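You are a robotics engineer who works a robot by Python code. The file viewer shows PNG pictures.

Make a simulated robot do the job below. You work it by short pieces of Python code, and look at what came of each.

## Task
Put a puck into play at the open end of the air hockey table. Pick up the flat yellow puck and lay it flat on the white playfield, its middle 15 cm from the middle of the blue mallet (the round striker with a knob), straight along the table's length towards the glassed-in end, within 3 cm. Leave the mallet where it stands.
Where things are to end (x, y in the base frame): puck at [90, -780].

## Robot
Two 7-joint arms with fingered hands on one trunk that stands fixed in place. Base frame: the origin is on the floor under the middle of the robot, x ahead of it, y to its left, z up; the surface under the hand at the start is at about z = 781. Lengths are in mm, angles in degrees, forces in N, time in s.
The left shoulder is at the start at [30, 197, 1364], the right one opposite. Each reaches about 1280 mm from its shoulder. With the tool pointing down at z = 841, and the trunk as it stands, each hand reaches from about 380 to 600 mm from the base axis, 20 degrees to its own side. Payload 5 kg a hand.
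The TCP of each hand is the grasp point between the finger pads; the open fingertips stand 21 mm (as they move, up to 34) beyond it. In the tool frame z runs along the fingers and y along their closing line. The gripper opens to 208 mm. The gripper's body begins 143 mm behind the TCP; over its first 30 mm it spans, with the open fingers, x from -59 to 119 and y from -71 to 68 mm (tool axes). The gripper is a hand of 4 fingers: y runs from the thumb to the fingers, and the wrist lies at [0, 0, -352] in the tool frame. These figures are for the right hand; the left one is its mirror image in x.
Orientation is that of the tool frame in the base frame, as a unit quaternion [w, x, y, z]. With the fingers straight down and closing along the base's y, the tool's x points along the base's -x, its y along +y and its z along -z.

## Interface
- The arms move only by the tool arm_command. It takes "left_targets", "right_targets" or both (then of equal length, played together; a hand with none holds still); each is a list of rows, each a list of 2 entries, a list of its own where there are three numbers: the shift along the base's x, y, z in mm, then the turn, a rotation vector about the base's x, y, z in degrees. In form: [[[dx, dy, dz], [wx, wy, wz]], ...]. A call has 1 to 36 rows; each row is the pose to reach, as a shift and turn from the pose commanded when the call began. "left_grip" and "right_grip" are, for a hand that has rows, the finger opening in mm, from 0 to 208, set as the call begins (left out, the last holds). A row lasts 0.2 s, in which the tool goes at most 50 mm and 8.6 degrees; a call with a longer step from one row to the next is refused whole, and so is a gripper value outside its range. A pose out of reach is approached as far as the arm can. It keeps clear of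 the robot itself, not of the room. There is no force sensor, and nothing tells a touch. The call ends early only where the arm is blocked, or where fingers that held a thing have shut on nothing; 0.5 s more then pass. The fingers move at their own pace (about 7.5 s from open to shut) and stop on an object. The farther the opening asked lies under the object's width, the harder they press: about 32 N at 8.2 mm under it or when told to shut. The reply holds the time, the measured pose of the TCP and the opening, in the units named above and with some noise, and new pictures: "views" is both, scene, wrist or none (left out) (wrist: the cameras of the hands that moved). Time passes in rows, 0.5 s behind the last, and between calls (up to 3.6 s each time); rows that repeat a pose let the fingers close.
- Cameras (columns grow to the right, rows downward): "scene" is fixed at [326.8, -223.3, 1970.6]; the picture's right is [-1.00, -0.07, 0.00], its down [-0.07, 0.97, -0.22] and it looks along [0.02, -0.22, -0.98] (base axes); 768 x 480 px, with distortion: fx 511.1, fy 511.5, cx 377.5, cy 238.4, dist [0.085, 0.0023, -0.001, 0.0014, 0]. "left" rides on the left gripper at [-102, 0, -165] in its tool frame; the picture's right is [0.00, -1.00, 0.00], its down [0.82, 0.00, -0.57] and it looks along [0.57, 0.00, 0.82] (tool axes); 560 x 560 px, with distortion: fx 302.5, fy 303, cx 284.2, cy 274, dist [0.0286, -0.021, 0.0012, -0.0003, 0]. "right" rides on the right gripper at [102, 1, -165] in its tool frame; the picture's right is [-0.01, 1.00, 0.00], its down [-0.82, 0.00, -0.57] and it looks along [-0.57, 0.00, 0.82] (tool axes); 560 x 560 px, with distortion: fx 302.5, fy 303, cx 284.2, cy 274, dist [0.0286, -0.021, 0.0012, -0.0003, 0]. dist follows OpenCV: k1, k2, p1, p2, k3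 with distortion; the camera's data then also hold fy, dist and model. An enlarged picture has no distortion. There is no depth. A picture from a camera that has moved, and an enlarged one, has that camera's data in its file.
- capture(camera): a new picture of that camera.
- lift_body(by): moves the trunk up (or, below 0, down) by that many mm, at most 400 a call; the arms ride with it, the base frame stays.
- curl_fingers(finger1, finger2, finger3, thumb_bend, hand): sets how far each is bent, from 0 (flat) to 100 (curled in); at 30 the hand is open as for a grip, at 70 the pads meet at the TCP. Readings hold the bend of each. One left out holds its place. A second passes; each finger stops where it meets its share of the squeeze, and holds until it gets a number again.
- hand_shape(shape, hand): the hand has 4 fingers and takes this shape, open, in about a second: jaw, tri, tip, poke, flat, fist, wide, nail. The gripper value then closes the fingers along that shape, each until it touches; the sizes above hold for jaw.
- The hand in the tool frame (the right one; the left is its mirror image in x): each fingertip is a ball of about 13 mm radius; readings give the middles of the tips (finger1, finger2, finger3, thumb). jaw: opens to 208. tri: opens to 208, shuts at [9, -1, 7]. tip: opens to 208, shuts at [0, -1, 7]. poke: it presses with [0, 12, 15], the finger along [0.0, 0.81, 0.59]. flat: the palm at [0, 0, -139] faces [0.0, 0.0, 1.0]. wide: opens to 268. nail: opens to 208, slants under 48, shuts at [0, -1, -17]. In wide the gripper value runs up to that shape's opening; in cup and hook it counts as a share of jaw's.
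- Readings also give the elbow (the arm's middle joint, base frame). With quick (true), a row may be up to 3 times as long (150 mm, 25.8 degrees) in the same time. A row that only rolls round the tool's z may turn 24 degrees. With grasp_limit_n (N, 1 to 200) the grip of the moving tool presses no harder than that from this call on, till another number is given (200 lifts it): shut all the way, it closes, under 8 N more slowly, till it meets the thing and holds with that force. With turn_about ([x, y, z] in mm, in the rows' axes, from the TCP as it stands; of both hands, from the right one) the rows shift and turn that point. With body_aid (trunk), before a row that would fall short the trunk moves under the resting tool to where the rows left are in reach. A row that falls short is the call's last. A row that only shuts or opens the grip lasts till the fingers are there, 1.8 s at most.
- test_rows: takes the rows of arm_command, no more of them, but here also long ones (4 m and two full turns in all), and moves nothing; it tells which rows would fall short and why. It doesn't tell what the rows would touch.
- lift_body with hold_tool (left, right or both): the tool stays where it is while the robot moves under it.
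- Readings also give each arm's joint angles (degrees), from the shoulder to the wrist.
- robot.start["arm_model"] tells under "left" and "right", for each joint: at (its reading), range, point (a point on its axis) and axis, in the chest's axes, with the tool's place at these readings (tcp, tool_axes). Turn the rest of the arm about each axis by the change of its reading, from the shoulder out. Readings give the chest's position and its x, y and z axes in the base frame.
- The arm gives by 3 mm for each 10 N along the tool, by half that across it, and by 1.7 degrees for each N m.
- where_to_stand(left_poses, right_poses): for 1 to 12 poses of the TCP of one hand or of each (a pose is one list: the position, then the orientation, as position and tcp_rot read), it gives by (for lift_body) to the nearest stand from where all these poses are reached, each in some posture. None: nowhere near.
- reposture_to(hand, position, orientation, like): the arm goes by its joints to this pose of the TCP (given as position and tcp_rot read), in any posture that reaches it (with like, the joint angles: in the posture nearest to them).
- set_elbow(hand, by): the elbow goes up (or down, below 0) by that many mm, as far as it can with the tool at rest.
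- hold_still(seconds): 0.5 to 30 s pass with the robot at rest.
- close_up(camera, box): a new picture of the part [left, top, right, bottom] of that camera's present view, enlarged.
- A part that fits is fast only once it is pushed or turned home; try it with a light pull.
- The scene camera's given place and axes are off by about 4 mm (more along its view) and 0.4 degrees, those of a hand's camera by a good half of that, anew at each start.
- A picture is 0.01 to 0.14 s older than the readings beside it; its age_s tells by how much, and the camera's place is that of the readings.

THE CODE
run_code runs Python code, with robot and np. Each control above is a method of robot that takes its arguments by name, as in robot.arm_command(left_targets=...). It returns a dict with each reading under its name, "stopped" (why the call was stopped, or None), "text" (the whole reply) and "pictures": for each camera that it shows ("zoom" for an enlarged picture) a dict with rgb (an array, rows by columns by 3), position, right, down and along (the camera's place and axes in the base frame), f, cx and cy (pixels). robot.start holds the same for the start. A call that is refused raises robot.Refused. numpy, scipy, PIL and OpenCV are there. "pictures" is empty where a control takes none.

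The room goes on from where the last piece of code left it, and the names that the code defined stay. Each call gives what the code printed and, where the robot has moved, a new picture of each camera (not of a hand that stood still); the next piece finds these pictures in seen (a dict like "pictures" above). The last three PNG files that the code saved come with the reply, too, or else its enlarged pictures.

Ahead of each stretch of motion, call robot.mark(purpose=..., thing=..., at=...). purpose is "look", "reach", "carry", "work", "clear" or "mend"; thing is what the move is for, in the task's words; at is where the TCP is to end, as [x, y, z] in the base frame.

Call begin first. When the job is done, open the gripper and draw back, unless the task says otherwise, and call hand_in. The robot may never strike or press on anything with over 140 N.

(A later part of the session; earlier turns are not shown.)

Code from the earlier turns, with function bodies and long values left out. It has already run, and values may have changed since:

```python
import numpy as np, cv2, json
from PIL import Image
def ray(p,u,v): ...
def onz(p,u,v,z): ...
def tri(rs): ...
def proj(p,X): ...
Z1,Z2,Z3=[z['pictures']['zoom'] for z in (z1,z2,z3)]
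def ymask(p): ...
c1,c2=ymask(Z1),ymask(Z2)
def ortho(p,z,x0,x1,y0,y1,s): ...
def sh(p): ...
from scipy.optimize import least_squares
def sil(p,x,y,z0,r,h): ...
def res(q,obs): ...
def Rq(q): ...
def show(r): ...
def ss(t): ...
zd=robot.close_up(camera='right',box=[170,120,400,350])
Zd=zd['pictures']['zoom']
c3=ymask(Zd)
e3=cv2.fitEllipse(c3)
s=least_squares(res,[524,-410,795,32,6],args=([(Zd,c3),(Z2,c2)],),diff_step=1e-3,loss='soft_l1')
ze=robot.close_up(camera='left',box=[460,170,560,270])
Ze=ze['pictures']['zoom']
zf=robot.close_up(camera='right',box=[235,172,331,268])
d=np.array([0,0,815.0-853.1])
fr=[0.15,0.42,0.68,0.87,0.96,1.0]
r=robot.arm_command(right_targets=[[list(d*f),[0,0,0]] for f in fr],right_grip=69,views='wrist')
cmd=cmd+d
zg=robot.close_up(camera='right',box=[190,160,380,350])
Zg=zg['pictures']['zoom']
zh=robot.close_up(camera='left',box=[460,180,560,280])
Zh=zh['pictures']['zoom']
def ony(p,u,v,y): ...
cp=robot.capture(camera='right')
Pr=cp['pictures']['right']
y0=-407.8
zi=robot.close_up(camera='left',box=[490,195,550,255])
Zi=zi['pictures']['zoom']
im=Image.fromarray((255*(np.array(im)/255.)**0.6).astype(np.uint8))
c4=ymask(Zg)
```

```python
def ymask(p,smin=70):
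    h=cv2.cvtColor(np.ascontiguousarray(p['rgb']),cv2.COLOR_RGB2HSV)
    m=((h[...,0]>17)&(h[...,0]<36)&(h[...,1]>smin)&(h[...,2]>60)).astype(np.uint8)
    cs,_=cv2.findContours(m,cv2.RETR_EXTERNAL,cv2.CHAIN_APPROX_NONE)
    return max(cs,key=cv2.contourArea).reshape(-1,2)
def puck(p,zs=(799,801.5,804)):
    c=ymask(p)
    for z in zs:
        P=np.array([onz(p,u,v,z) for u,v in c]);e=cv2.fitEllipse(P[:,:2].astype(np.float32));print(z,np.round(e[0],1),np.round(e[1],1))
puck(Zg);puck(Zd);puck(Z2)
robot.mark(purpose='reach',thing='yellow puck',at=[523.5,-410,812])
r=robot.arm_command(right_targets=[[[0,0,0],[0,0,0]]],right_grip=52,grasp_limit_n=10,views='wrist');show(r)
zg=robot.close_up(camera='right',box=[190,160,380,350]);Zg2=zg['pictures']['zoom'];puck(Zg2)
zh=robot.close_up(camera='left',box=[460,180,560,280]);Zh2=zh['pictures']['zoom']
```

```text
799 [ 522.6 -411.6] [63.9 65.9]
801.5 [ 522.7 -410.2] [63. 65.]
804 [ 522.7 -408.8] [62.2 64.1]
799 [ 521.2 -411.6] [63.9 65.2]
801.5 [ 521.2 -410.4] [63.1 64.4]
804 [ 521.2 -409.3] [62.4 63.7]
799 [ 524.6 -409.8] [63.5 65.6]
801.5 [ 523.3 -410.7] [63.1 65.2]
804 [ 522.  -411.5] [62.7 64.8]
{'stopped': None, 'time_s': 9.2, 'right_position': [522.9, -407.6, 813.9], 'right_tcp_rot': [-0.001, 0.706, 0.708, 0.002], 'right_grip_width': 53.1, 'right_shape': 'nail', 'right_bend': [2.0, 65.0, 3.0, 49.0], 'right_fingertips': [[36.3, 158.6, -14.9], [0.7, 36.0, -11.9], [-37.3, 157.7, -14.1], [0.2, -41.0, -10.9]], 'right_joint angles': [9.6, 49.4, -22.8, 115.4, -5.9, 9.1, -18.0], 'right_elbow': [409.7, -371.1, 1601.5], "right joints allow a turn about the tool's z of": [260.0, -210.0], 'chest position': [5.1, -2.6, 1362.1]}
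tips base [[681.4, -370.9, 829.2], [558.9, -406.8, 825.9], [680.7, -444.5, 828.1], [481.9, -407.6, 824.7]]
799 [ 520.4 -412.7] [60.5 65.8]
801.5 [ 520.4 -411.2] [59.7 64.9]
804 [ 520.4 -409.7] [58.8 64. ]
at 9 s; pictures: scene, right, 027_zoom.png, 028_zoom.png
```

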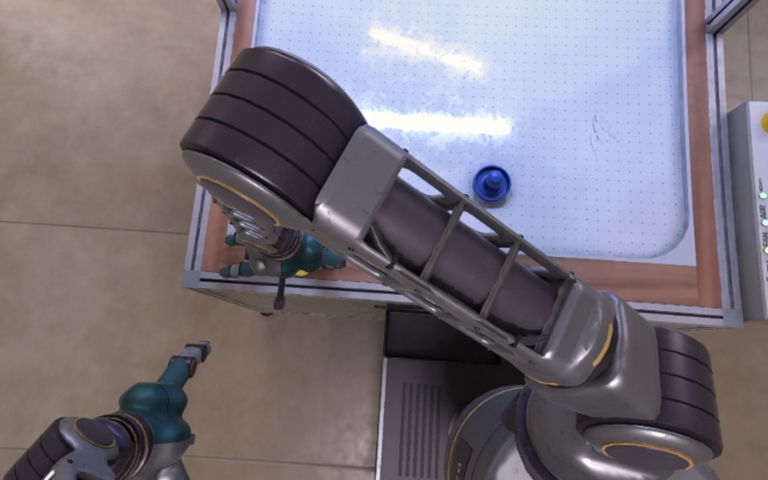

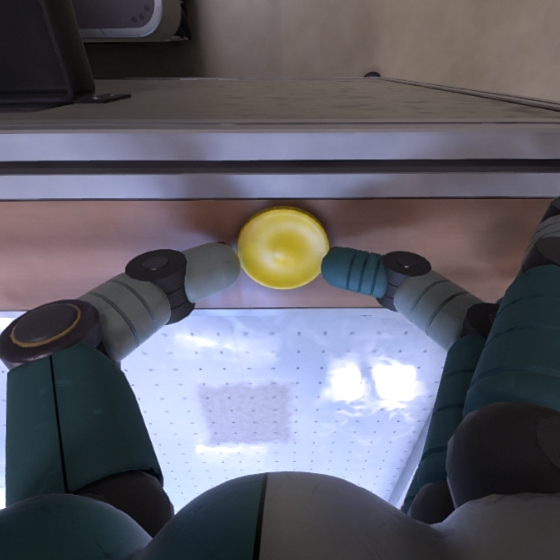

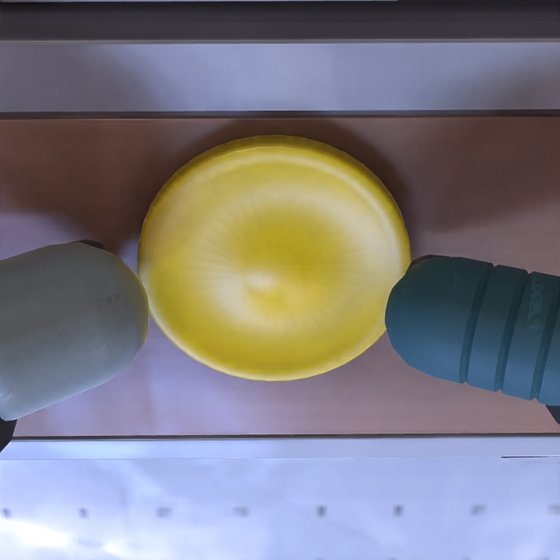

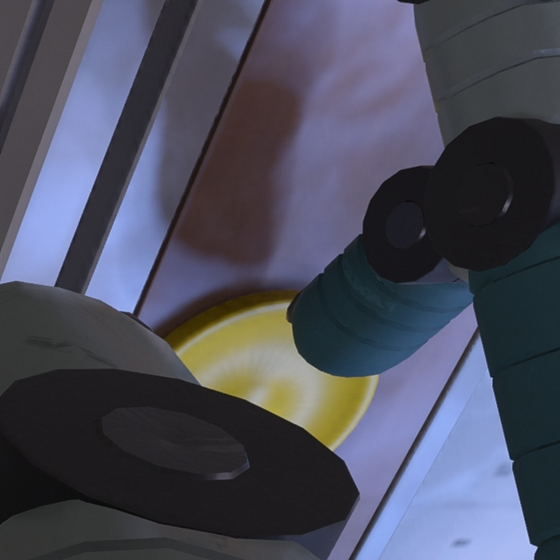

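```python
Pr=seen['right']
y0=-407.2
print('finger DIP',ony(Pr,404,261,y0+14),'PIP',ony(Pr,485,318,y0+16),'tip',[558.9,825.9])
print('thumb DIP',ony(Pr,153,263,y0+15),'PIP',ony(Pr,45,322,y0+18),'tip',[481.9,824.7])
def gam(a,g=0.55): return Image.fromarray((255*(np.array(a)/255.)**g).astype(np.uint8))
zj=robot.close_up(camera='right',box=[190,210,284,304]);Zj=zj['pictures']['zoom']
zk=robot.close_up(camera='right',box=[290,210,384,304]);Zk=zk['pictures']['zoom']
zl=robot.close_up(camera='left',box=[490,200,560,270]);Zl=zl['pictures']['zoom']
gam(Zj['rgb']).resize((1120,1120),Image.BICUBIC).save('a.png');gam(Zk['rgb']).resize((1120,1120),Image.BICUBIC).save('b.png');gam(Zl['rgb']).resize((1120,1120),Image.BICUBIC).save('c.png')
print(2*proj(Zj,[481.9,-407.6,824.7]),2*proj(Zk,[558.9,-406.8,825.9]),2*proj(Zl,[558.9,-406.8,825.9]),Zj['f'],Zk['f'],Zl['f'])
```

```text
finger DIP [ 587.10694044 -393.2         842.06622533] PIP [ 604.07340629 -391.2         888.37707513] tip [558.9, 825.9]
thumb DIP [ 453.96997671 -392.2         844.69822085] PIP [ 429.52628156 -389.2         891.89460147] tip [481.9, 824.7]
[[320.48907351 672.24815842]] [[638.18085941 666.3160633 ]] [[587.48387994 583.85454562]] 1806.6 1806.6 2435.3
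at 9 s; pictures: a.png, b.png, c.png
```

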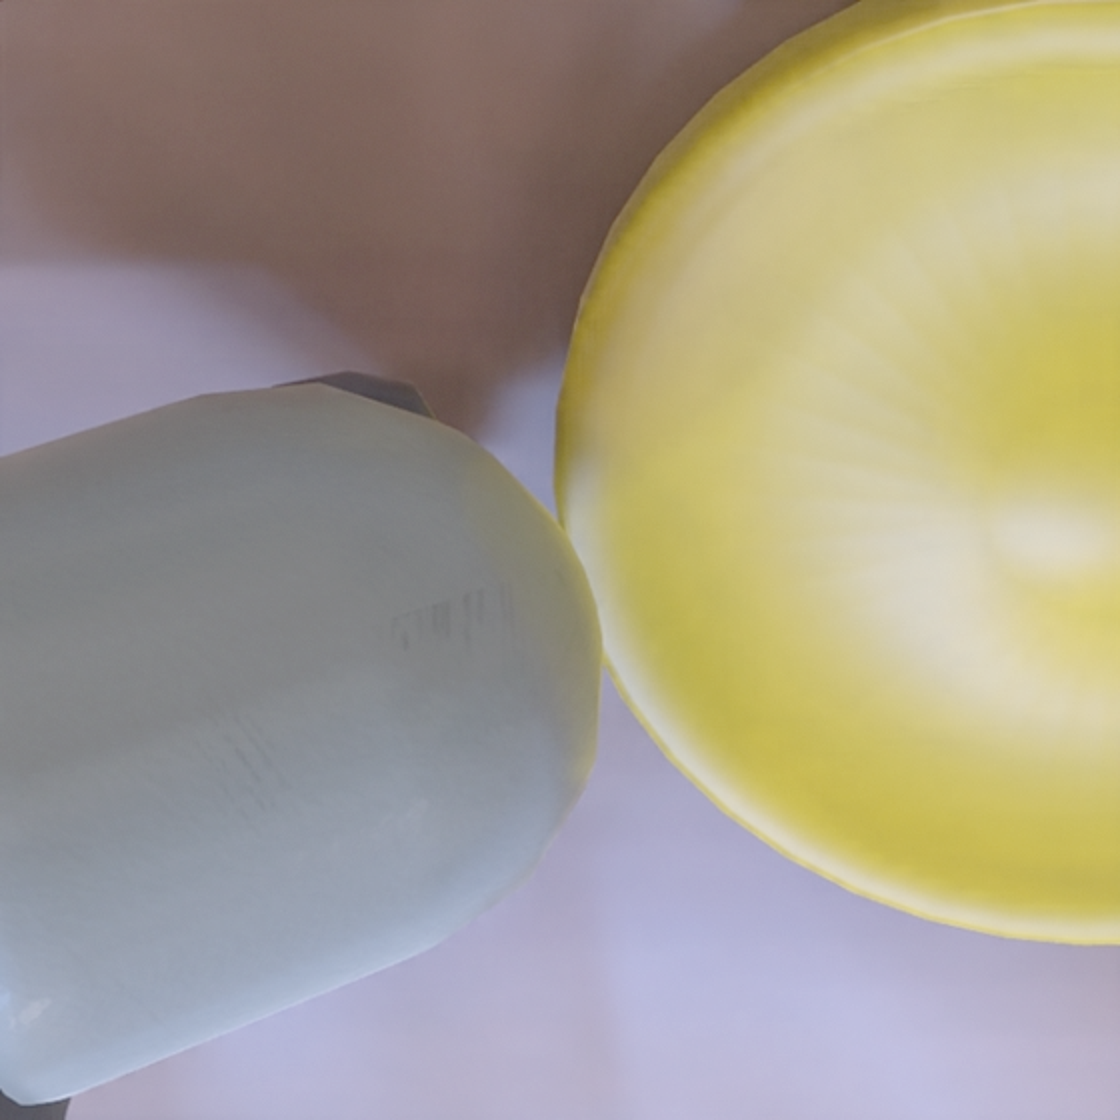

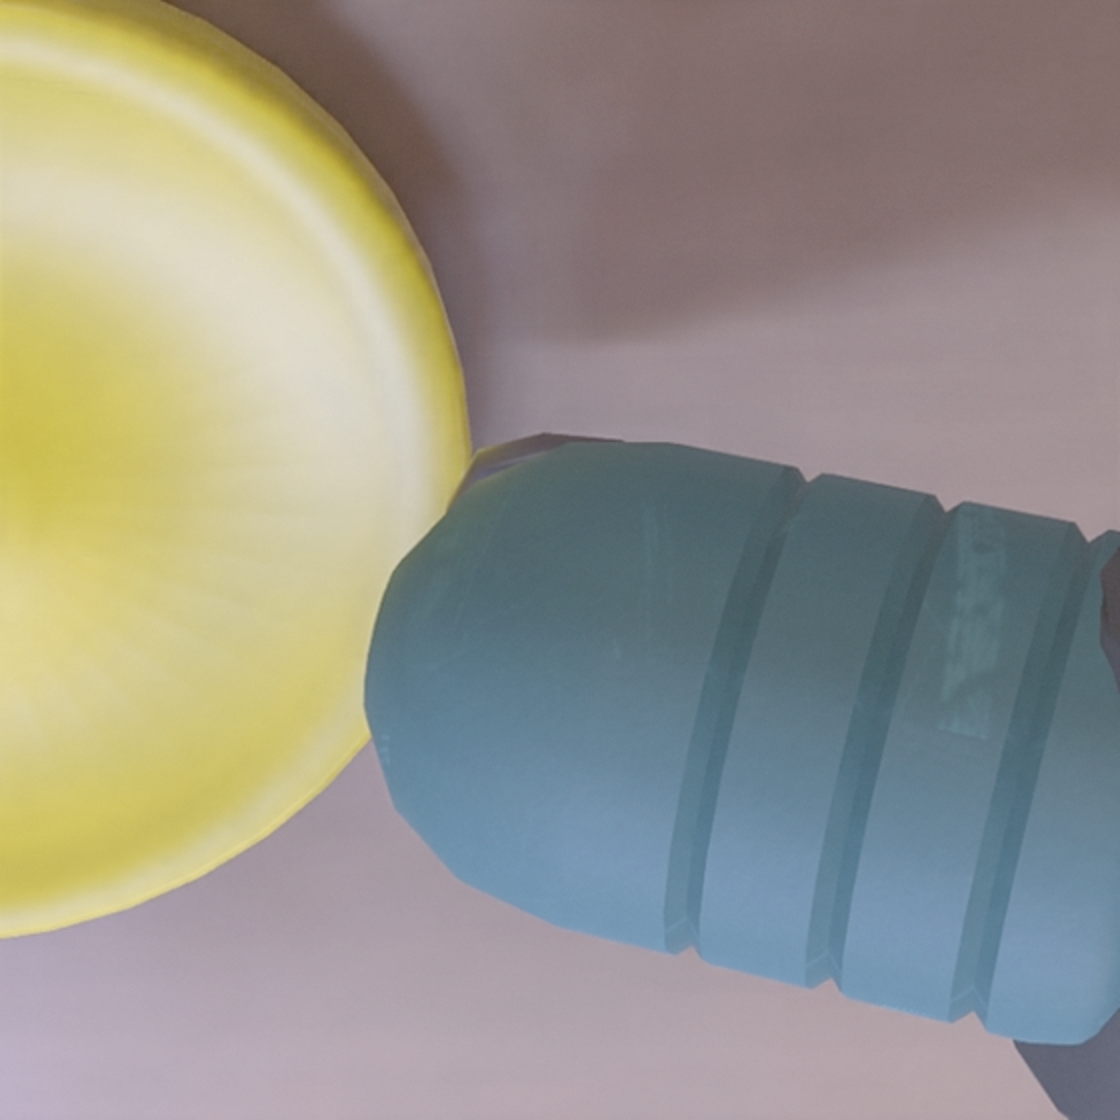

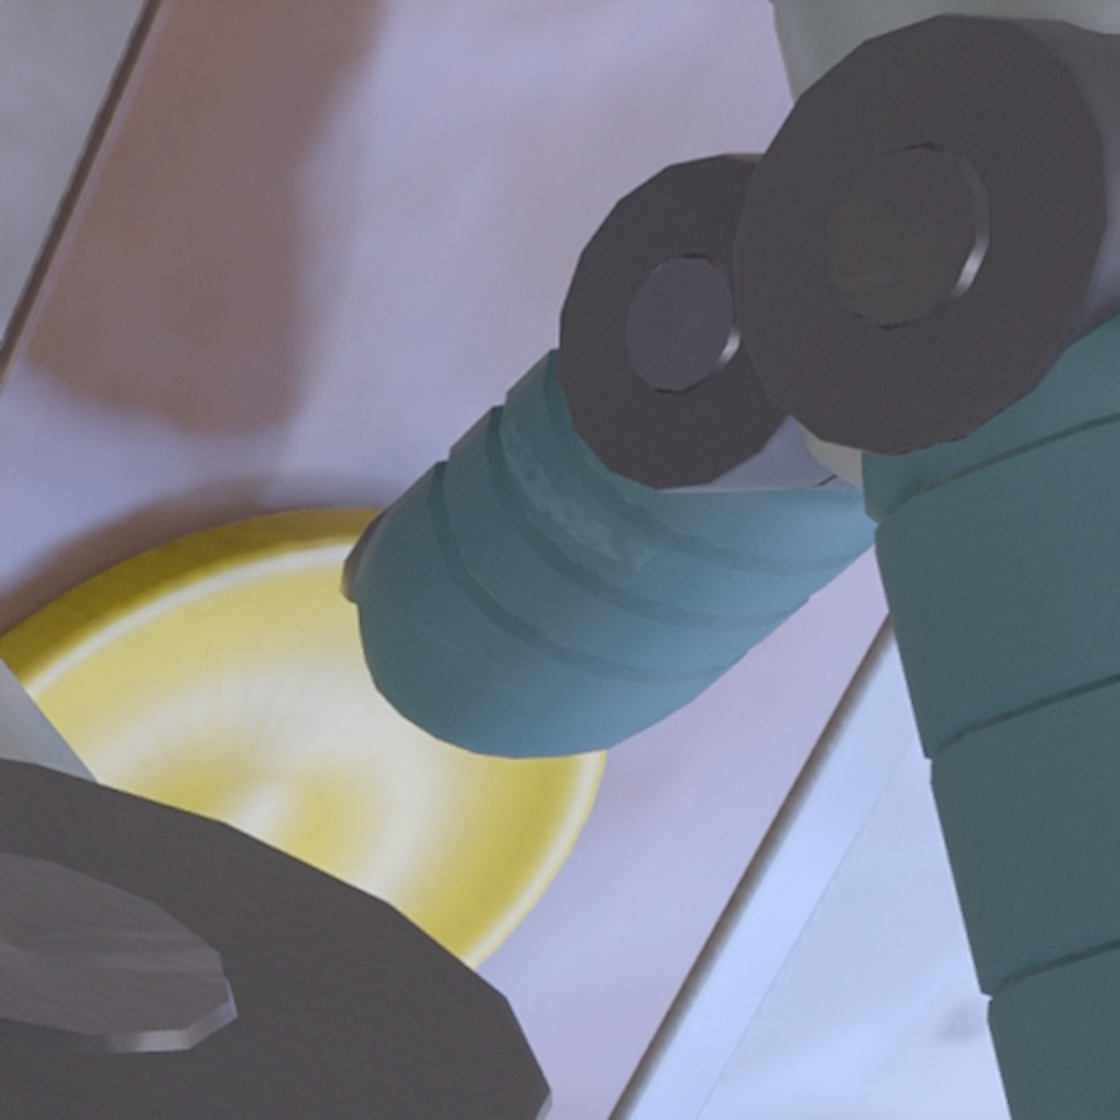

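```python
for z in (807,809,811):
    print(z,'thumb',ony(Zj,415/2,385/2,-403) if 0 else onz(Zj,415/2,385/2,z).round(1),onz(Zj,345/2,372/2,z+2).round(1),'finger',onz(Zk,476/2,452/2,z).round(1),onz(Zk,545/2,433/2,z+2).round(1))
for z in (800,802,804):
    print(z,'puck edges',onz(Zj,555/2,470/2,z).round(1),onz(Zk,472/2,480/2,z).round(1), onz(Zg2,274,135,z-2).round(1),onz(Zg2,274,381,z+2).round(1))
print('ball centres',onz(Zj,325/2,680/2,824.7).round(1),onz(Zk,610/2,690/2,825.9).round(1))
```

```text
807 thumb [ 484.7 -400.6  807. ] [ 481.5 -398.7  809. ] finger [ 552.9 -405.1  807. ] [ 556.2 -402.8  809. ]
809 thumb [ 485.2 -399.5  809. ] [ 482.  -397.6  811. ] finger [ 552.5 -403.9  809. ] [ 555.8 -401.6  811. ]
811 thumb [ 485.6 -398.4  811. ] [ 482.5 -396.6  813. ] finger [ 552.2 -402.8  811. ] [ 555.4 -400.5  813. ]
800 puck edges [ 490.5 -410.   800. ] [ 554.  -410.9  800. ] [ 522.4 -379.6  798. ] [ 521.9 -442.8  802. ]
802 puck edges [ 490.9 -408.8  802. ] [ 553.7 -409.8  802. ] [ 522.4 -378.8  800. ] [ 522.  -441.3  804. ]
804 puck edges [ 491.2 -407.7  804. ] [ 553.3 -408.6  804. ] [ 522.4 -378.   802. ] [ 522.  -439.7  806. ]
ball centres [ 482.1 -408.1  824.7] [ 557.6 -408.2  825.9]
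at 9 s; pictures: none, as the robot has not moved
```

```python
robot.mark(purpose='reach',thing='yellow puck',at=[526,-410,802])
rows=[[[2.8,-2.3,-1],[0,0,0]],[[2.8,-2.3,-6],[0,0,0]],[[2.8,-2.3,-11],[0,0,0]]]
r=robot.arm_command(right_targets=rows,right_grip=56,views='wrist');show(r)
cmd=cmd+rows[-1][0];print(cmd)
zg=robot.close_up(camera='right',box=[200,175,370,345]);Zg3=zg['pictures']['zoom'];puck(Zg3)
zl=robot.close_up(camera='left',box=[480,200,550,270]);Zl=zl['pictures']['zoom']
gam(Zg3['rgb']).resize((1120,1120),Image.BICUBIC).save('a.png');gam(Zl['rgb']).resize((840,840),Image.BICUBIC).save('c.png')
```

```text
{'stopped': None, 'time_s': 10.3, 'right_position': [524.2, -411.4, 805.8], 'right_tcp_rot': [-0.004, 0.706, 0.708, -0.002], 'right_grip_width': 55.9, 'right_shape': 'nail', 'right_bend': [1.0, 62.0, 1.0, 48.0], 'right_fingertips': [[36.9, 160.6, -16.1], [0.3, 41.0, -7.6], [-37.2, 159.9, -15.3], [0.2, -42.1, -10.7]], 'right_joint angles': [10.2, 50.5, -22.6, 114.1, -5.9, 9.6, -18.1], 'right_elbow': [414.6, -371.5, 1591.9], "right joints allow a turn about the tool's z of": [260.0, -210.0], 'chest position': [4.6, -2.3, 1362.2]}
tips base [[684.8, -374.1, 820.6], [565.3, -411.0, 813.1], [684.3, -448.2, 819.6], [482.2, -411.3, 816.9]]
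[ 526.3 -412.3  800.9]
799 [ 524.2 -413.1] [64.2 66. ]
801.5 [ 524.2 -411.6] [63.2 65. ]
804 [ 524.3 -410.1] [62.3 64.1]
at 10 s; pictures: scene, right, a.png, c.png
```

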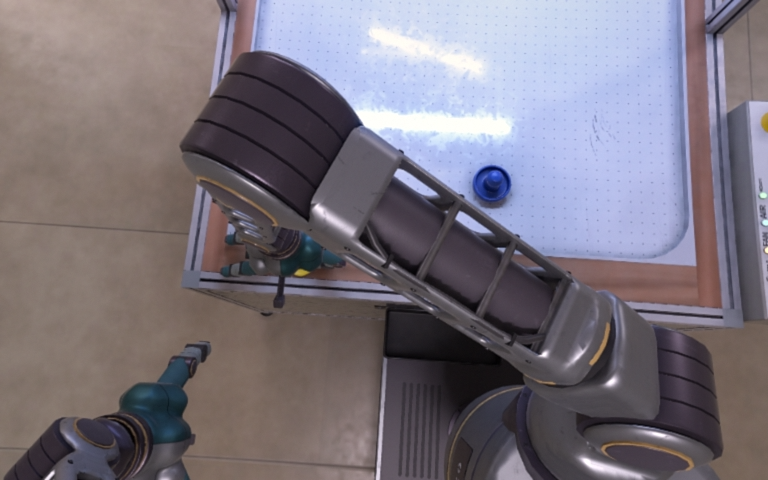

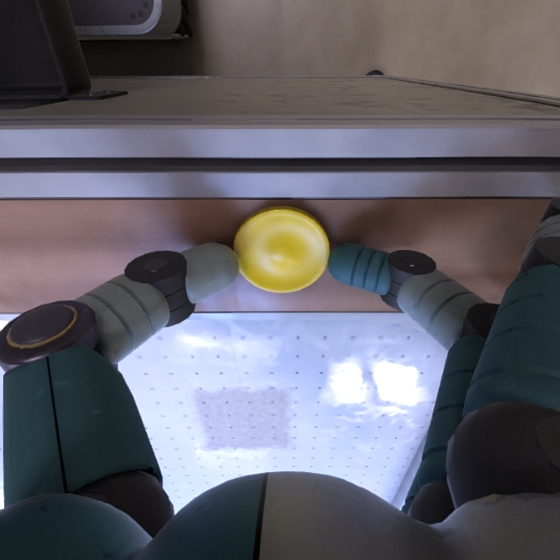

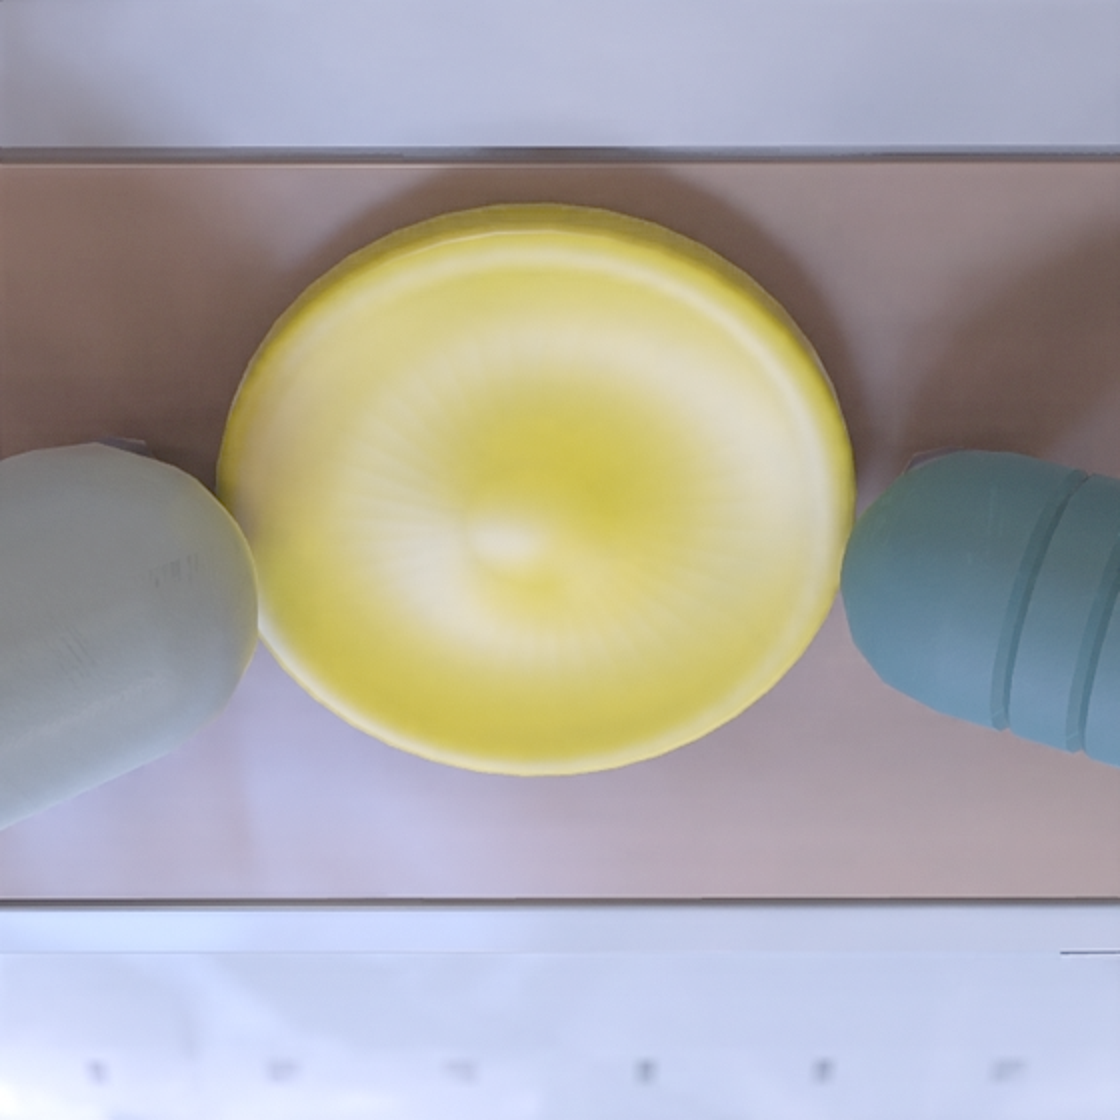

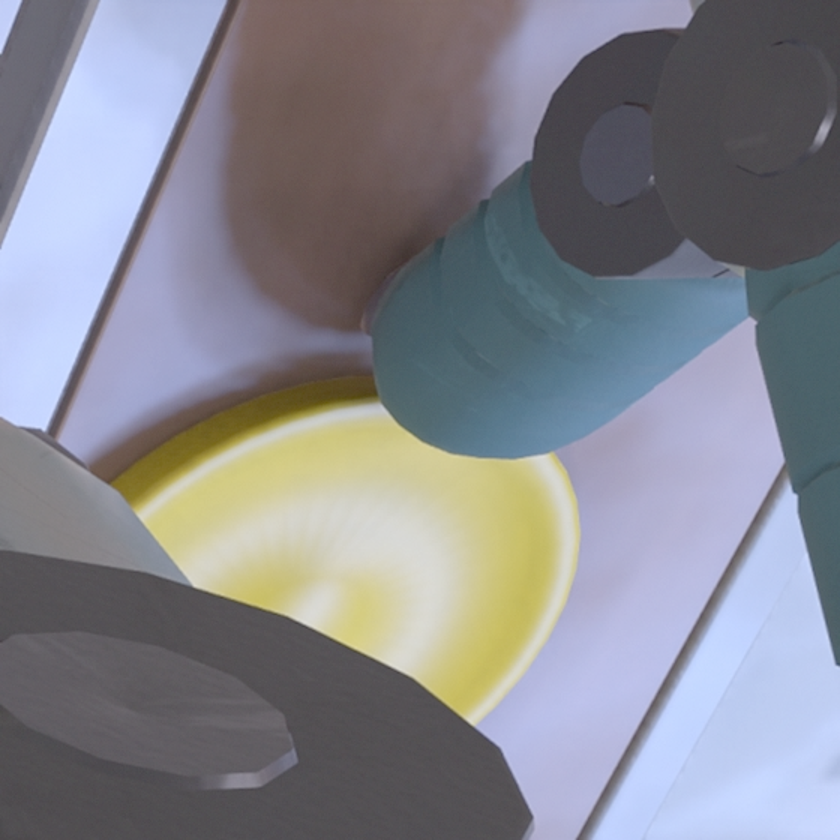

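```python
rows=[[[0,0,-4.5],[0,0,0]]]*5
r=robot.arm_command(right_targets=rows,right_grip=0,grasp_limit_n=6,views='wrist');show(r)
cmd=cmd+rows[-1][0];print(cmd)
zg=robot.close_up(camera='right',box=[200,175,370,345]);Zg4=zg['pictures']['zoom'];puck(Zg4)
zl=robot.close_up(camera='left',box=[480,200,550,270]);Zl=zl['pictures']['zoom']
gam(Zg4['rgb']).resize((1120,1120),Image.BICUBIC).save('a.png');gam(Zl['rgb']).resize((840,840),Image.BICUBIC).save('c.png')
```

```text
{'stopped': None, 'time_s': 11.5, 'right_position': [525.1, -412.1, 803.4], 'right_tcp_rot': [-0.001, 0.707, 0.707, 0.002], 'right_grip_width': 50.9, 'right_shape': 'nail', 'right_bend': [8.0, 64.0, 9.0, 51.0], 'right_fingertips': [[37.2, 149.6, -7.7], [0.1, 38.5, -11.7], [-37.2, 149.8, -6.5], [0.6, -40.9, -13.2]], 'right_joint angles': [10.7, 50.7, -22.3, 114.1, -6.0, 8.9, -18.2], 'right_elbow': [413.5, -374.1, 1590.7], "right joints allow a turn about the tool's z of": [260.0, -210.0], 'chest position': [5.2, -2.4, 1362.9]}
tips base [[674.7, -374.9, 811.5], [563.6, -412.0, 815.2], [674.9, -449.3, 810.0], [484.2, -411.6, 816.5]]
[ 526.3 -412.3  796.4]
799 [ 522.8 -413.1] [59.5 66.3]
801.5 [ 522.8 -411.5] [58.7 65.3]
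804 [ 522.8 -410. ] [57.8 64.3]
at 12 s; pictures: scene, right, a.png, c.png
```

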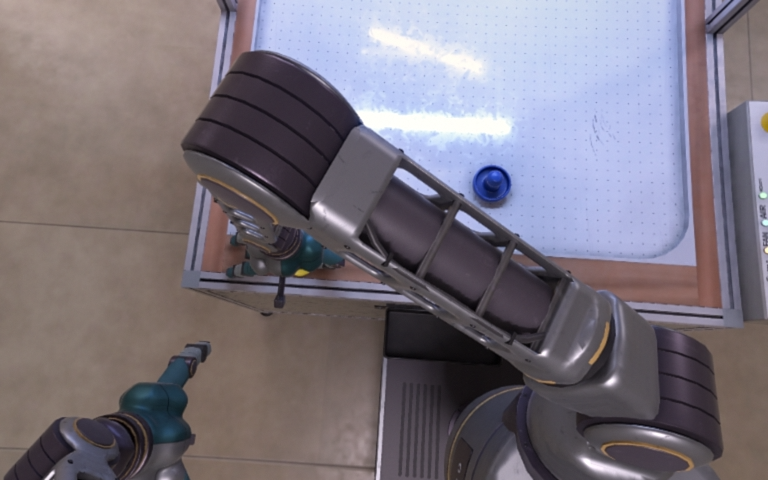

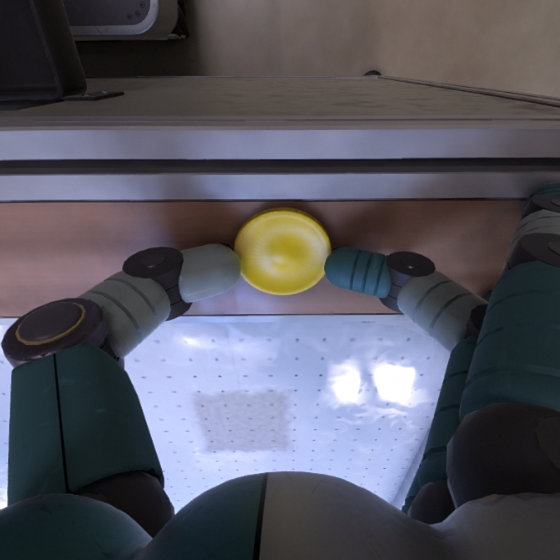

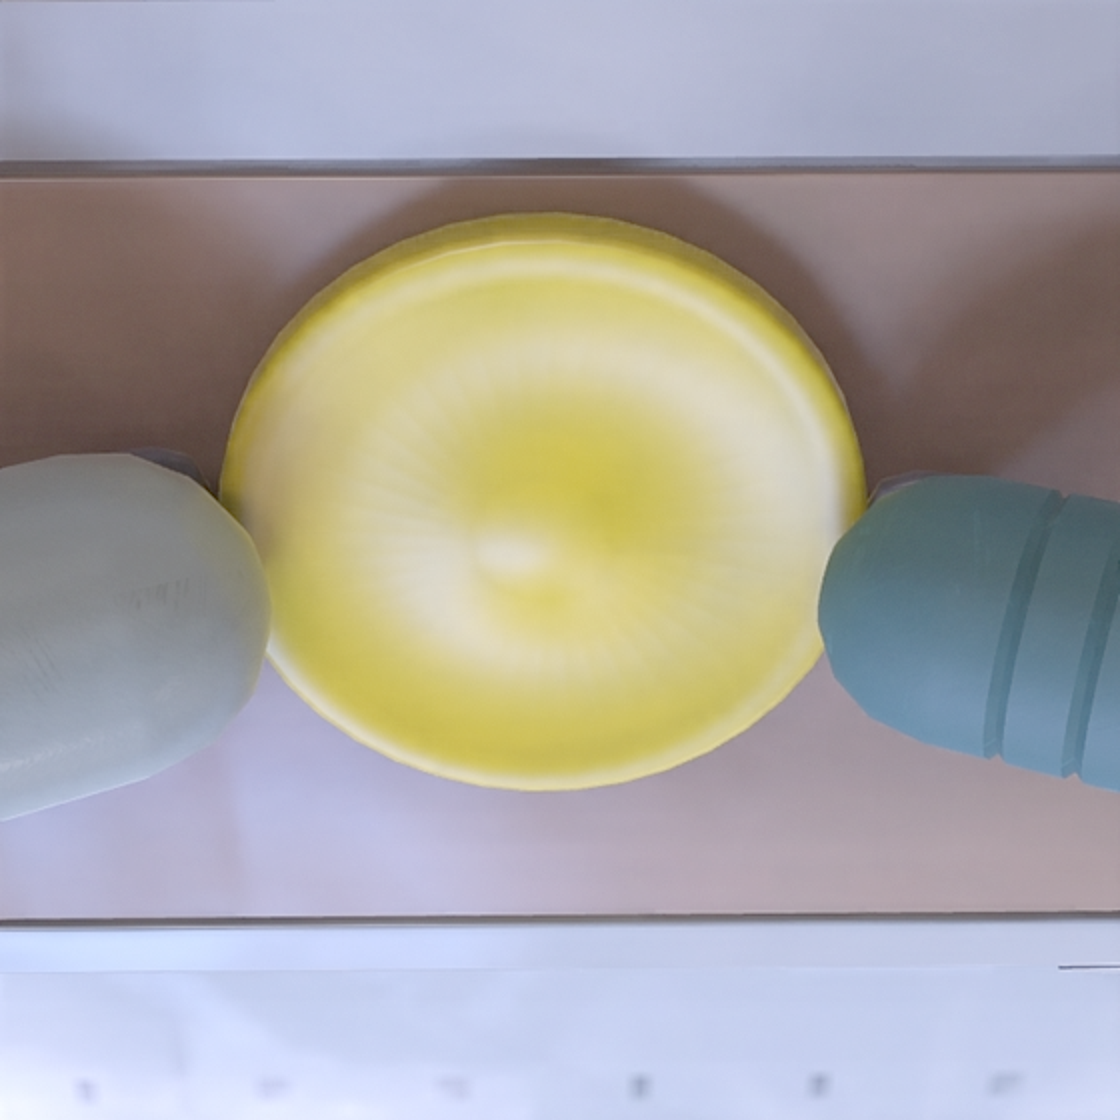

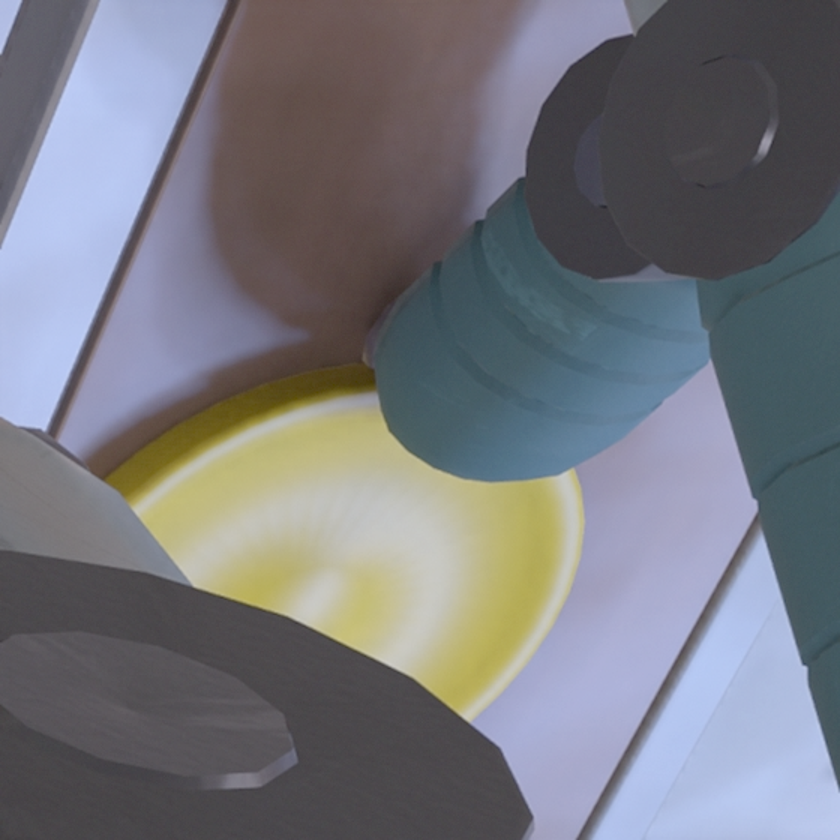

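```python
robot.mark(purpose='carry',thing='yellow puck',at=[87,-784,787])
rows=[[[0,0,z],[0,0,0]] for z in (4,10,18,26,34,42)]
r=robot.arm_command(right_targets=rows,views='wrist');show(r)
cmd=cmd+rows[-1][0];print(cmd)
zg=robot.close_up(camera='right',box=[200,175,370,345]);Zg5=zg['pictures']['zoom'];puck(Zg5,[r['right_position'][2]-2])
zl=robot.close_up(camera='left',box=[470,200,560,290]);Zl=zl['pictures']['zoom']
gam(Zg5['rgb']).resize((1120,1120),Image.BICUBIC).save('a.png');gam(Zl['rgb']).resize((840,840),Image.BICUBIC).save('c.png')
```

```text
{'stopped': None, 'time_s': 13.3, 'right_position': [526.6, -409.8, 842.3], 'right_tcp_rot': [-0.002, 0.707, 0.707, 0.001], 'right_grip_width': 49.3, 'right_shape': 'nail', 'right_bend': [25.0, 65.0, 25.0, 51.0], 'right_fingertips': [[36.9, 124.7, 5.4], [-0.2, 36.4, -15.1], [-37.0, 125.5, 5.8], [-0.3, -42.0, -14.4]], 'right_joint angles': [8.4, 46.5, -23.5, 116.2, -6.3, 11.3, -17.9], 'right_elbow': [400.7, -366.2, 1623.3], "right joints allow a turn about the tool's z of": [260.0, -210.0], 'chest position': [4.8, -2.8, 1363.3]}
tips base [[651.3, -372.9, 836.9], [563.0, -410.1, 857.3], [652.1, -446.8, 836.2], [484.6, -410.2, 856.8]]
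[ 526.3 -412.3  838.4]
840.3 [ 522.7 -410.1] [57.7 60.9]
at 13 s; pictures: scene, right, a.png, c.png
```

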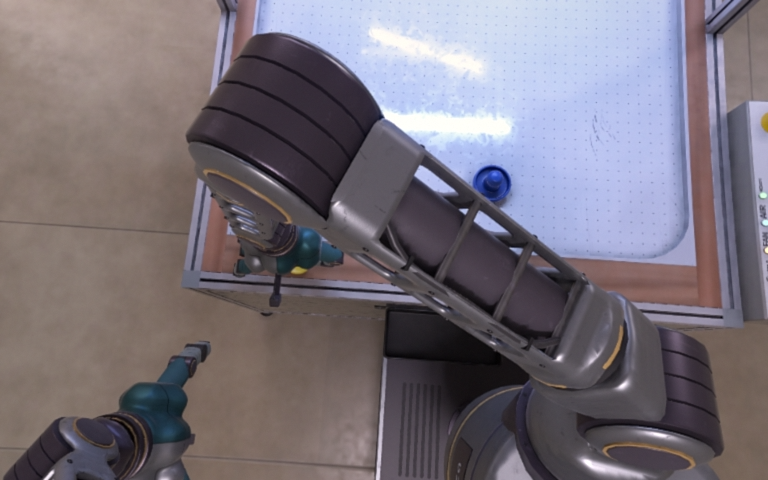

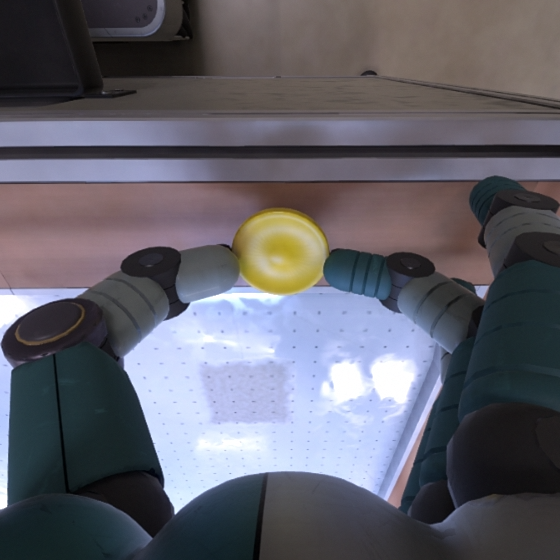

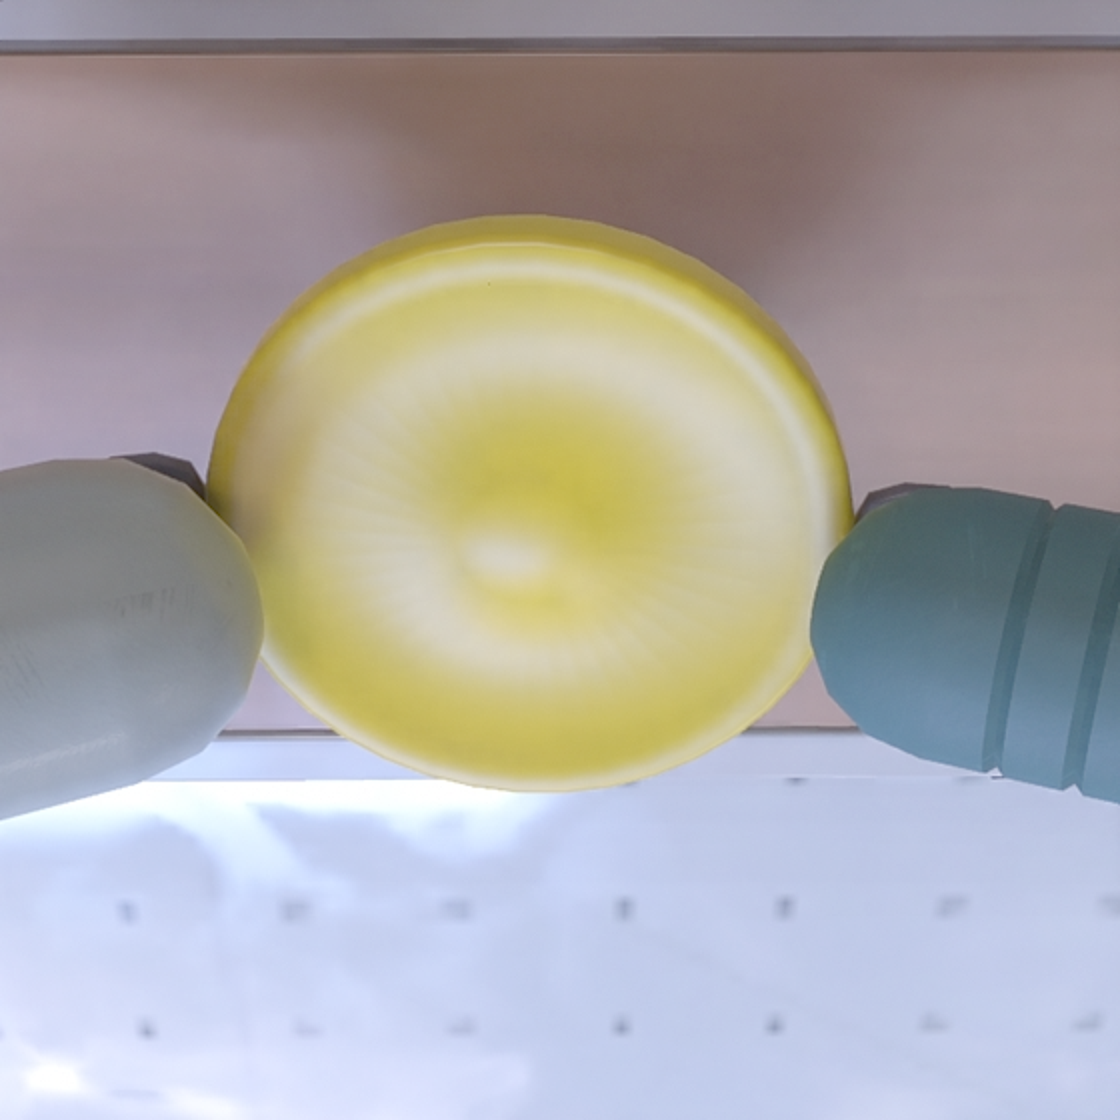

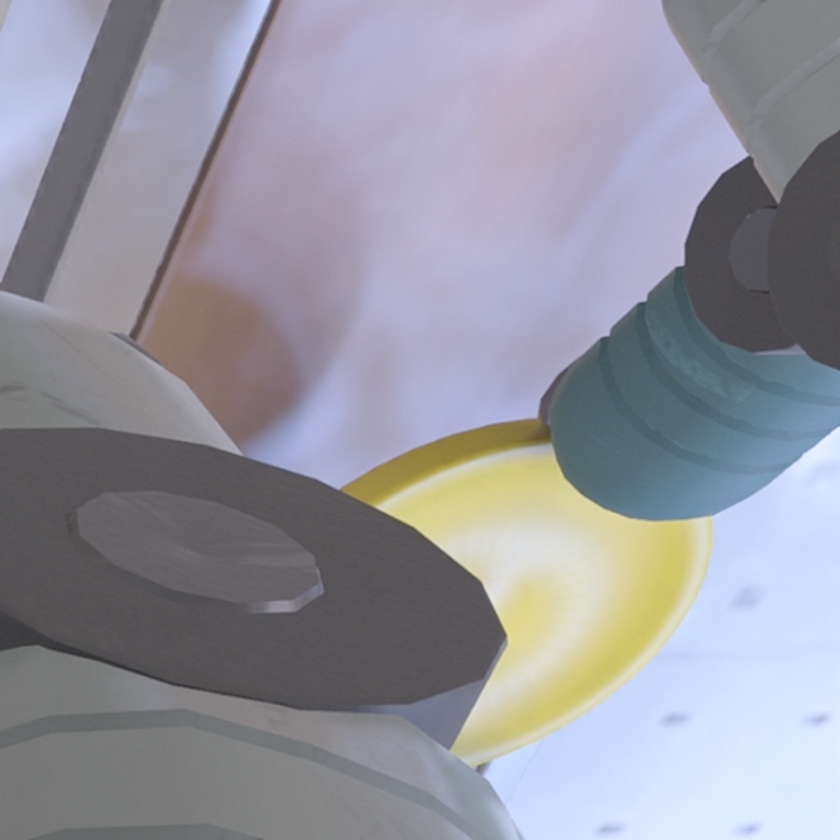

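```python
pc=np.array(r['right_position'])
B=np.array([pc,[475,-600,880],[300,-783,875],[90,-783,818]])
t=np.linspace(0,1,400)[:,None]
C=(1-t)**3*B[0]+3*(1-t)**2*t*B[1]+3*(1-t)*t**2*B[2]+t**3*B[3]
L=np.r_[0,np.cumsum(np.linalg.norm(np.diff(C,axis=0),axis=1))]
n=24
pts=np.array([[np.interp(ss(i/n)*L[-1],L,C[:,k]) for k in range(3)] for i in range(1,n+1)])
rows=[[list(p-pc),[0,0,0]] for p in pts]
tr=robot.test_rows(right_targets=rows);print(tr['text'])
if 'every row is in reach' in tr['text']:
    robot.mark(purpose='carry',thing='yellow puck',at=[90,-783,787])
    r=robot.arm_command(right_targets=rows,views='both');show(r)
    cmd=cmd+rows[-1][0];print(cmd)
    zg=robot.close_up(camera='right',box=[164,0,404,240]);Zm=zg['pictures']['zoom']
    zg=robot.close_up(camera='right',box=[200,175,370,345]);Zg6=zg['pictures']['zoom']
```

```text
every row is in reach
right fingertips at the last pose, as now bent (base frame): [[214.0, -747.0, 811.0], [126.0, -784.0, 832.0], [214.0, -821.0, 811.0], [47.0, -784.0, 831.0]]
{'stopped': None, 'time_s': 18.5, 'right_position': [88.0, -785.7, 815.5], 'right_tcp_rot': [0.0, 0.708, 0.706, -0.001], 'right_grip_width': 49.6, 'right_shape': 'nail', 'right_bend': [26.0, 65.0, 26.0, 51.0], 'right_fingertips': [[36.6, 124.5, 6.1], [1.1, 38.4, -14.0], [-36.7, 124.5, 5.0], [0.1, -41.3, -14.2]], 'right_joint angles': [87.2, 37.3, 3.1, 107.1, -12.8, 15.7, -73.3], 'right_elbow': [48.0, -622.1, 1586.3], "right joints allow a turn about the tool's z of": [310.0, -140.0], 'chest position': [3.1, -4.6, 1362.1]}
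tips base [[212.6, -749.5, 809.2], [126.4, -784.7, 829.4], [212.4, -822.8, 810.4], [46.7, -785.5, 829.8]]
[  89.7 -785.5  814.1]
at 19 s; pictures: scene, right, 047_zoom.png, 048_zoom.png
```

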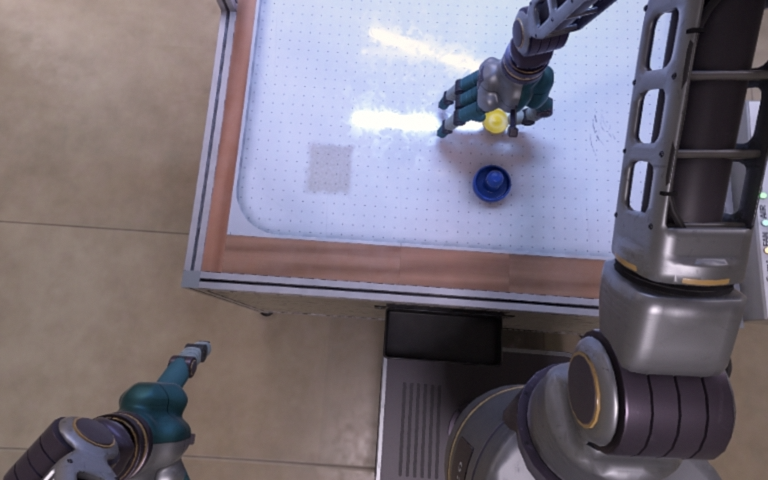

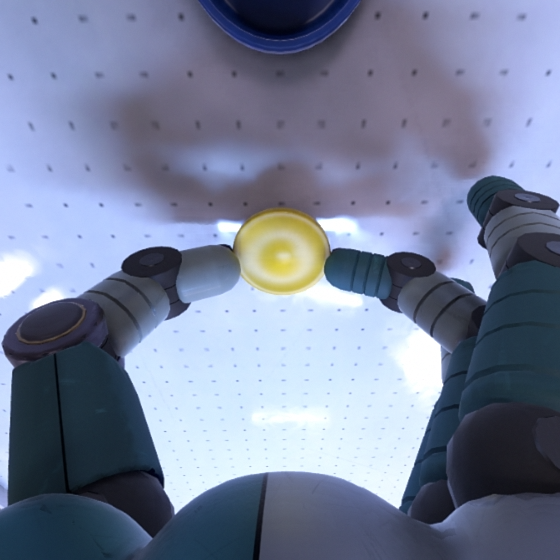

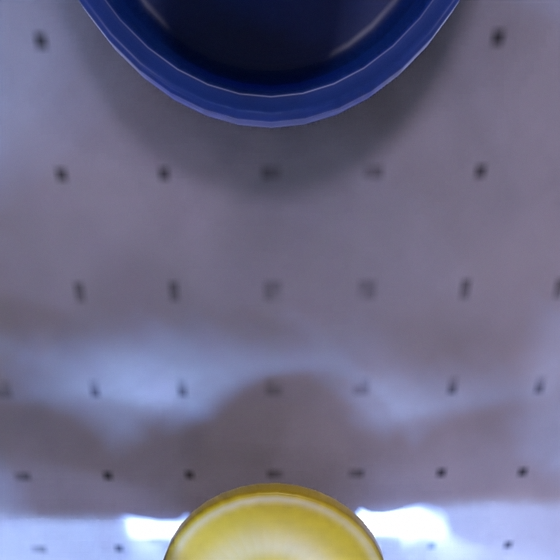

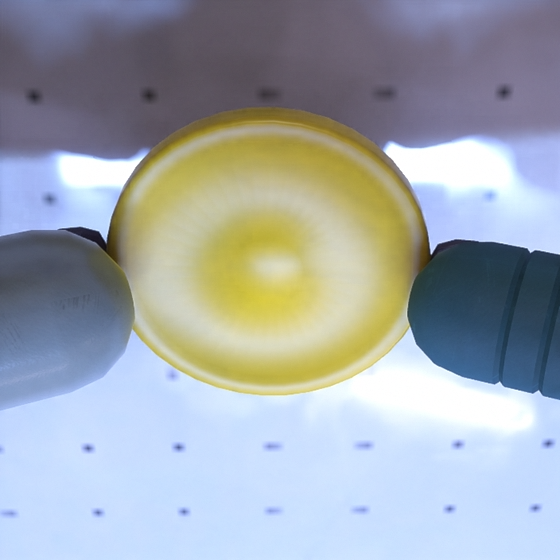

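```python
hs=[(61,174),(164,173),(481,171),(41,40),(498,37),(107,475),(188,474),(441,472),(522,471)]
for z in (778,781,784):
    H=np.array([onz(Zm,*h,z) for h in hs])
    print(z,'spacing',(H[2,0]-H[0,0])/4,(H[4,0]-H[3,0])/4,(H[8,0]-H[5,0])/5,(H[3,1]-H[5,1])/4)
print(H.round(1)[:,:2].tolist())
for z in (778,781,784):
    print(z,'scene spacing',np.linalg.norm(onz(Z3,169,85,z)-onz(Z3,732,121,z))/8, 'at pick',np.linalg.norm(onz(Zg4,85/2,1089/2,z)-onz(Zg4,820/2,1085/2,z))/4, np.linalg.norm(onz(Zg5,146/2,1028/2,z)-onz(Zg5,775/2,1025/2,z))/4)
def circ(P):
    A=np.c_[2*P[:,:2],np.ones(len(P))];s=np.linalg.lstsq(A,(P[:,:2]**2).sum(1),rcond=None)[0];return s[:2].round(1),np.sqrt(s[2]+s[0]**2+s[1]**2).round(1)
for z in (795,800,805):
    print(z,circ(np.array([onz(Zm,*h,z) for h in [(81,0),(130,66),(200,113),(270,127),(340,111),(400,73),(459,0)]])), circ(np.array([onz(Z3,*h,z) for h in [(260,222),(385,103),(515,228),(390,345)]])))
for z in (811,813,815):
    print('puck',z,onz(Zg6,107,255,z).round(1),onz(Zg6,431,255,z).round(1),onz(Zg6,270,108,z-2.5).round(1),onz(Zg6,270,395,z+2.5).round(1))
```

```text
778 spacing 25.164219347501767 25.10272607652609 24.965852995291204 25.142367204691453
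781 spacing 24.79251743690351 24.73193248603087 24.59708116375072 24.7709880731598
784 spacing 24.42081552630526 24.361138895535653 24.228309332210227 24.399608941628173
[[38.0, -687.7], [62.0, -687.6], [135.7, -687.8], [38.2, -663.7], [135.6, -663.9], [37.9, -761.3], [61.6, -761.2], [135.5, -761.1], [159.0, -760.9]]
778 scene spacing 25.222770040476917 at pick 25.070877866623672 25.071389740175366
781 scene spacing 25.15932185154397 at pick 24.676474963635354 24.741503033067794
784 scene spacing 25.09587366261103 at pick 24.28207206064705 24.411616325960207
795 (array([  87.3, -635. ]), np.float64(44.3)) (array([  79.6, -642.2]), np.float64(44.7))
800 (array([  87.3, -636.3]), np.float64(43.1)) (array([  80.7, -640.5]), np.float64(44.5))
805 (array([  87.4, -637.5]), np.float64(41.9)) (array([  81.7, -638.7]), np.float64(44.3))
puck 811 [  54.7 -783.7  811. ] [ 118.9 -784.1  811. ] [  87.3 -754.1  808.5] [  86.6 -817.5  813.5]
puck 813 [  55.1 -782.5  813. ] [ 118.5 -782.9  813. ] [  87.3 -753.3  810.5] [  86.7 -815.9  815.5]
puck 815 [  55.5 -781.3  815. ] [ 118.2 -781.7  815. ] [  87.4 -752.4  812.5] [  86.7 -814.3  817.5]
at 19 s; pictures: none, as the robot has not moved
```

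```python
robot.mark(purpose='carry',thing='yellow puck',at=[88.5,-785.5,785])
rows=[[[0.5*i/8,0,-10*i/8],[0,0,0]] for i in range(1,9)]
r=robot.arm_command(right_targets=rows,right_grip=43);show(r)
cmd=cmd+rows[-1][0];print(cmd)
ft=np.array(r['right_fingertips'])
if r['stopped'] is None and max(ft[0,2],ft[2,2])<-8.5 and r['right_grip_width']>47:
    dz=785-r['right_position'][2]
    dz=float(np.clip(dz,-22,-19))
    rows=[[[0,0,dz*f],[0,0,0]] for f in (0.25,0.55,0.8,0.93,1)]
    r=robot.arm_command(right_targets=rows);show(r)
    cmd=cmd+rows[-1][0];print(cmd)
zg=robot.close_up(camera='right',box=[200,175,370,345]);Zg7=zg['pictures']['zoom']
zs=robot.close_up(camera='scene',box=[430,90,560,210]);Zs=zs['pictures']['zoom']
```

```text
{'stopped': None, 'time_s': 20.4, 'right_position': [89.1, -783.3, 805.8], 'right_tcp_rot': [0.0, 0.708, 0.706, -0.002], 'right_grip_width': 49.6, 'right_shape': 'nail', 'right_bend': [26.0, 65.0, 26.0, 51.0], 'right_fingertips': [[36.6, 124.5, 6.1], [1.1, 38.4, -14.0], [-36.7, 124.5, 5.0], [0.1, -41.3, -14.2]], 'right_joint angles': [86.9, 38.5, 2.7, 106.7, -12.9, 15.0, -72.9], 'right_elbow': [51.4, -624.7, 1577.2], "right joints allow a turn about the tool's z of": [310.0, -140.0], 'chest position': [3.1, -4.7, 1362.1]}
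tips base [[213.7, -747.1, 799.2], [127.5, -782.3, 819.7], [213.5, -820.4, 800.6], [47.8, -783.0, 820.1]]
[  90.2 -785.5  804.1]
at 20 s; pictures: scene, right, 051_zoom.png, 052_zoom.png
```

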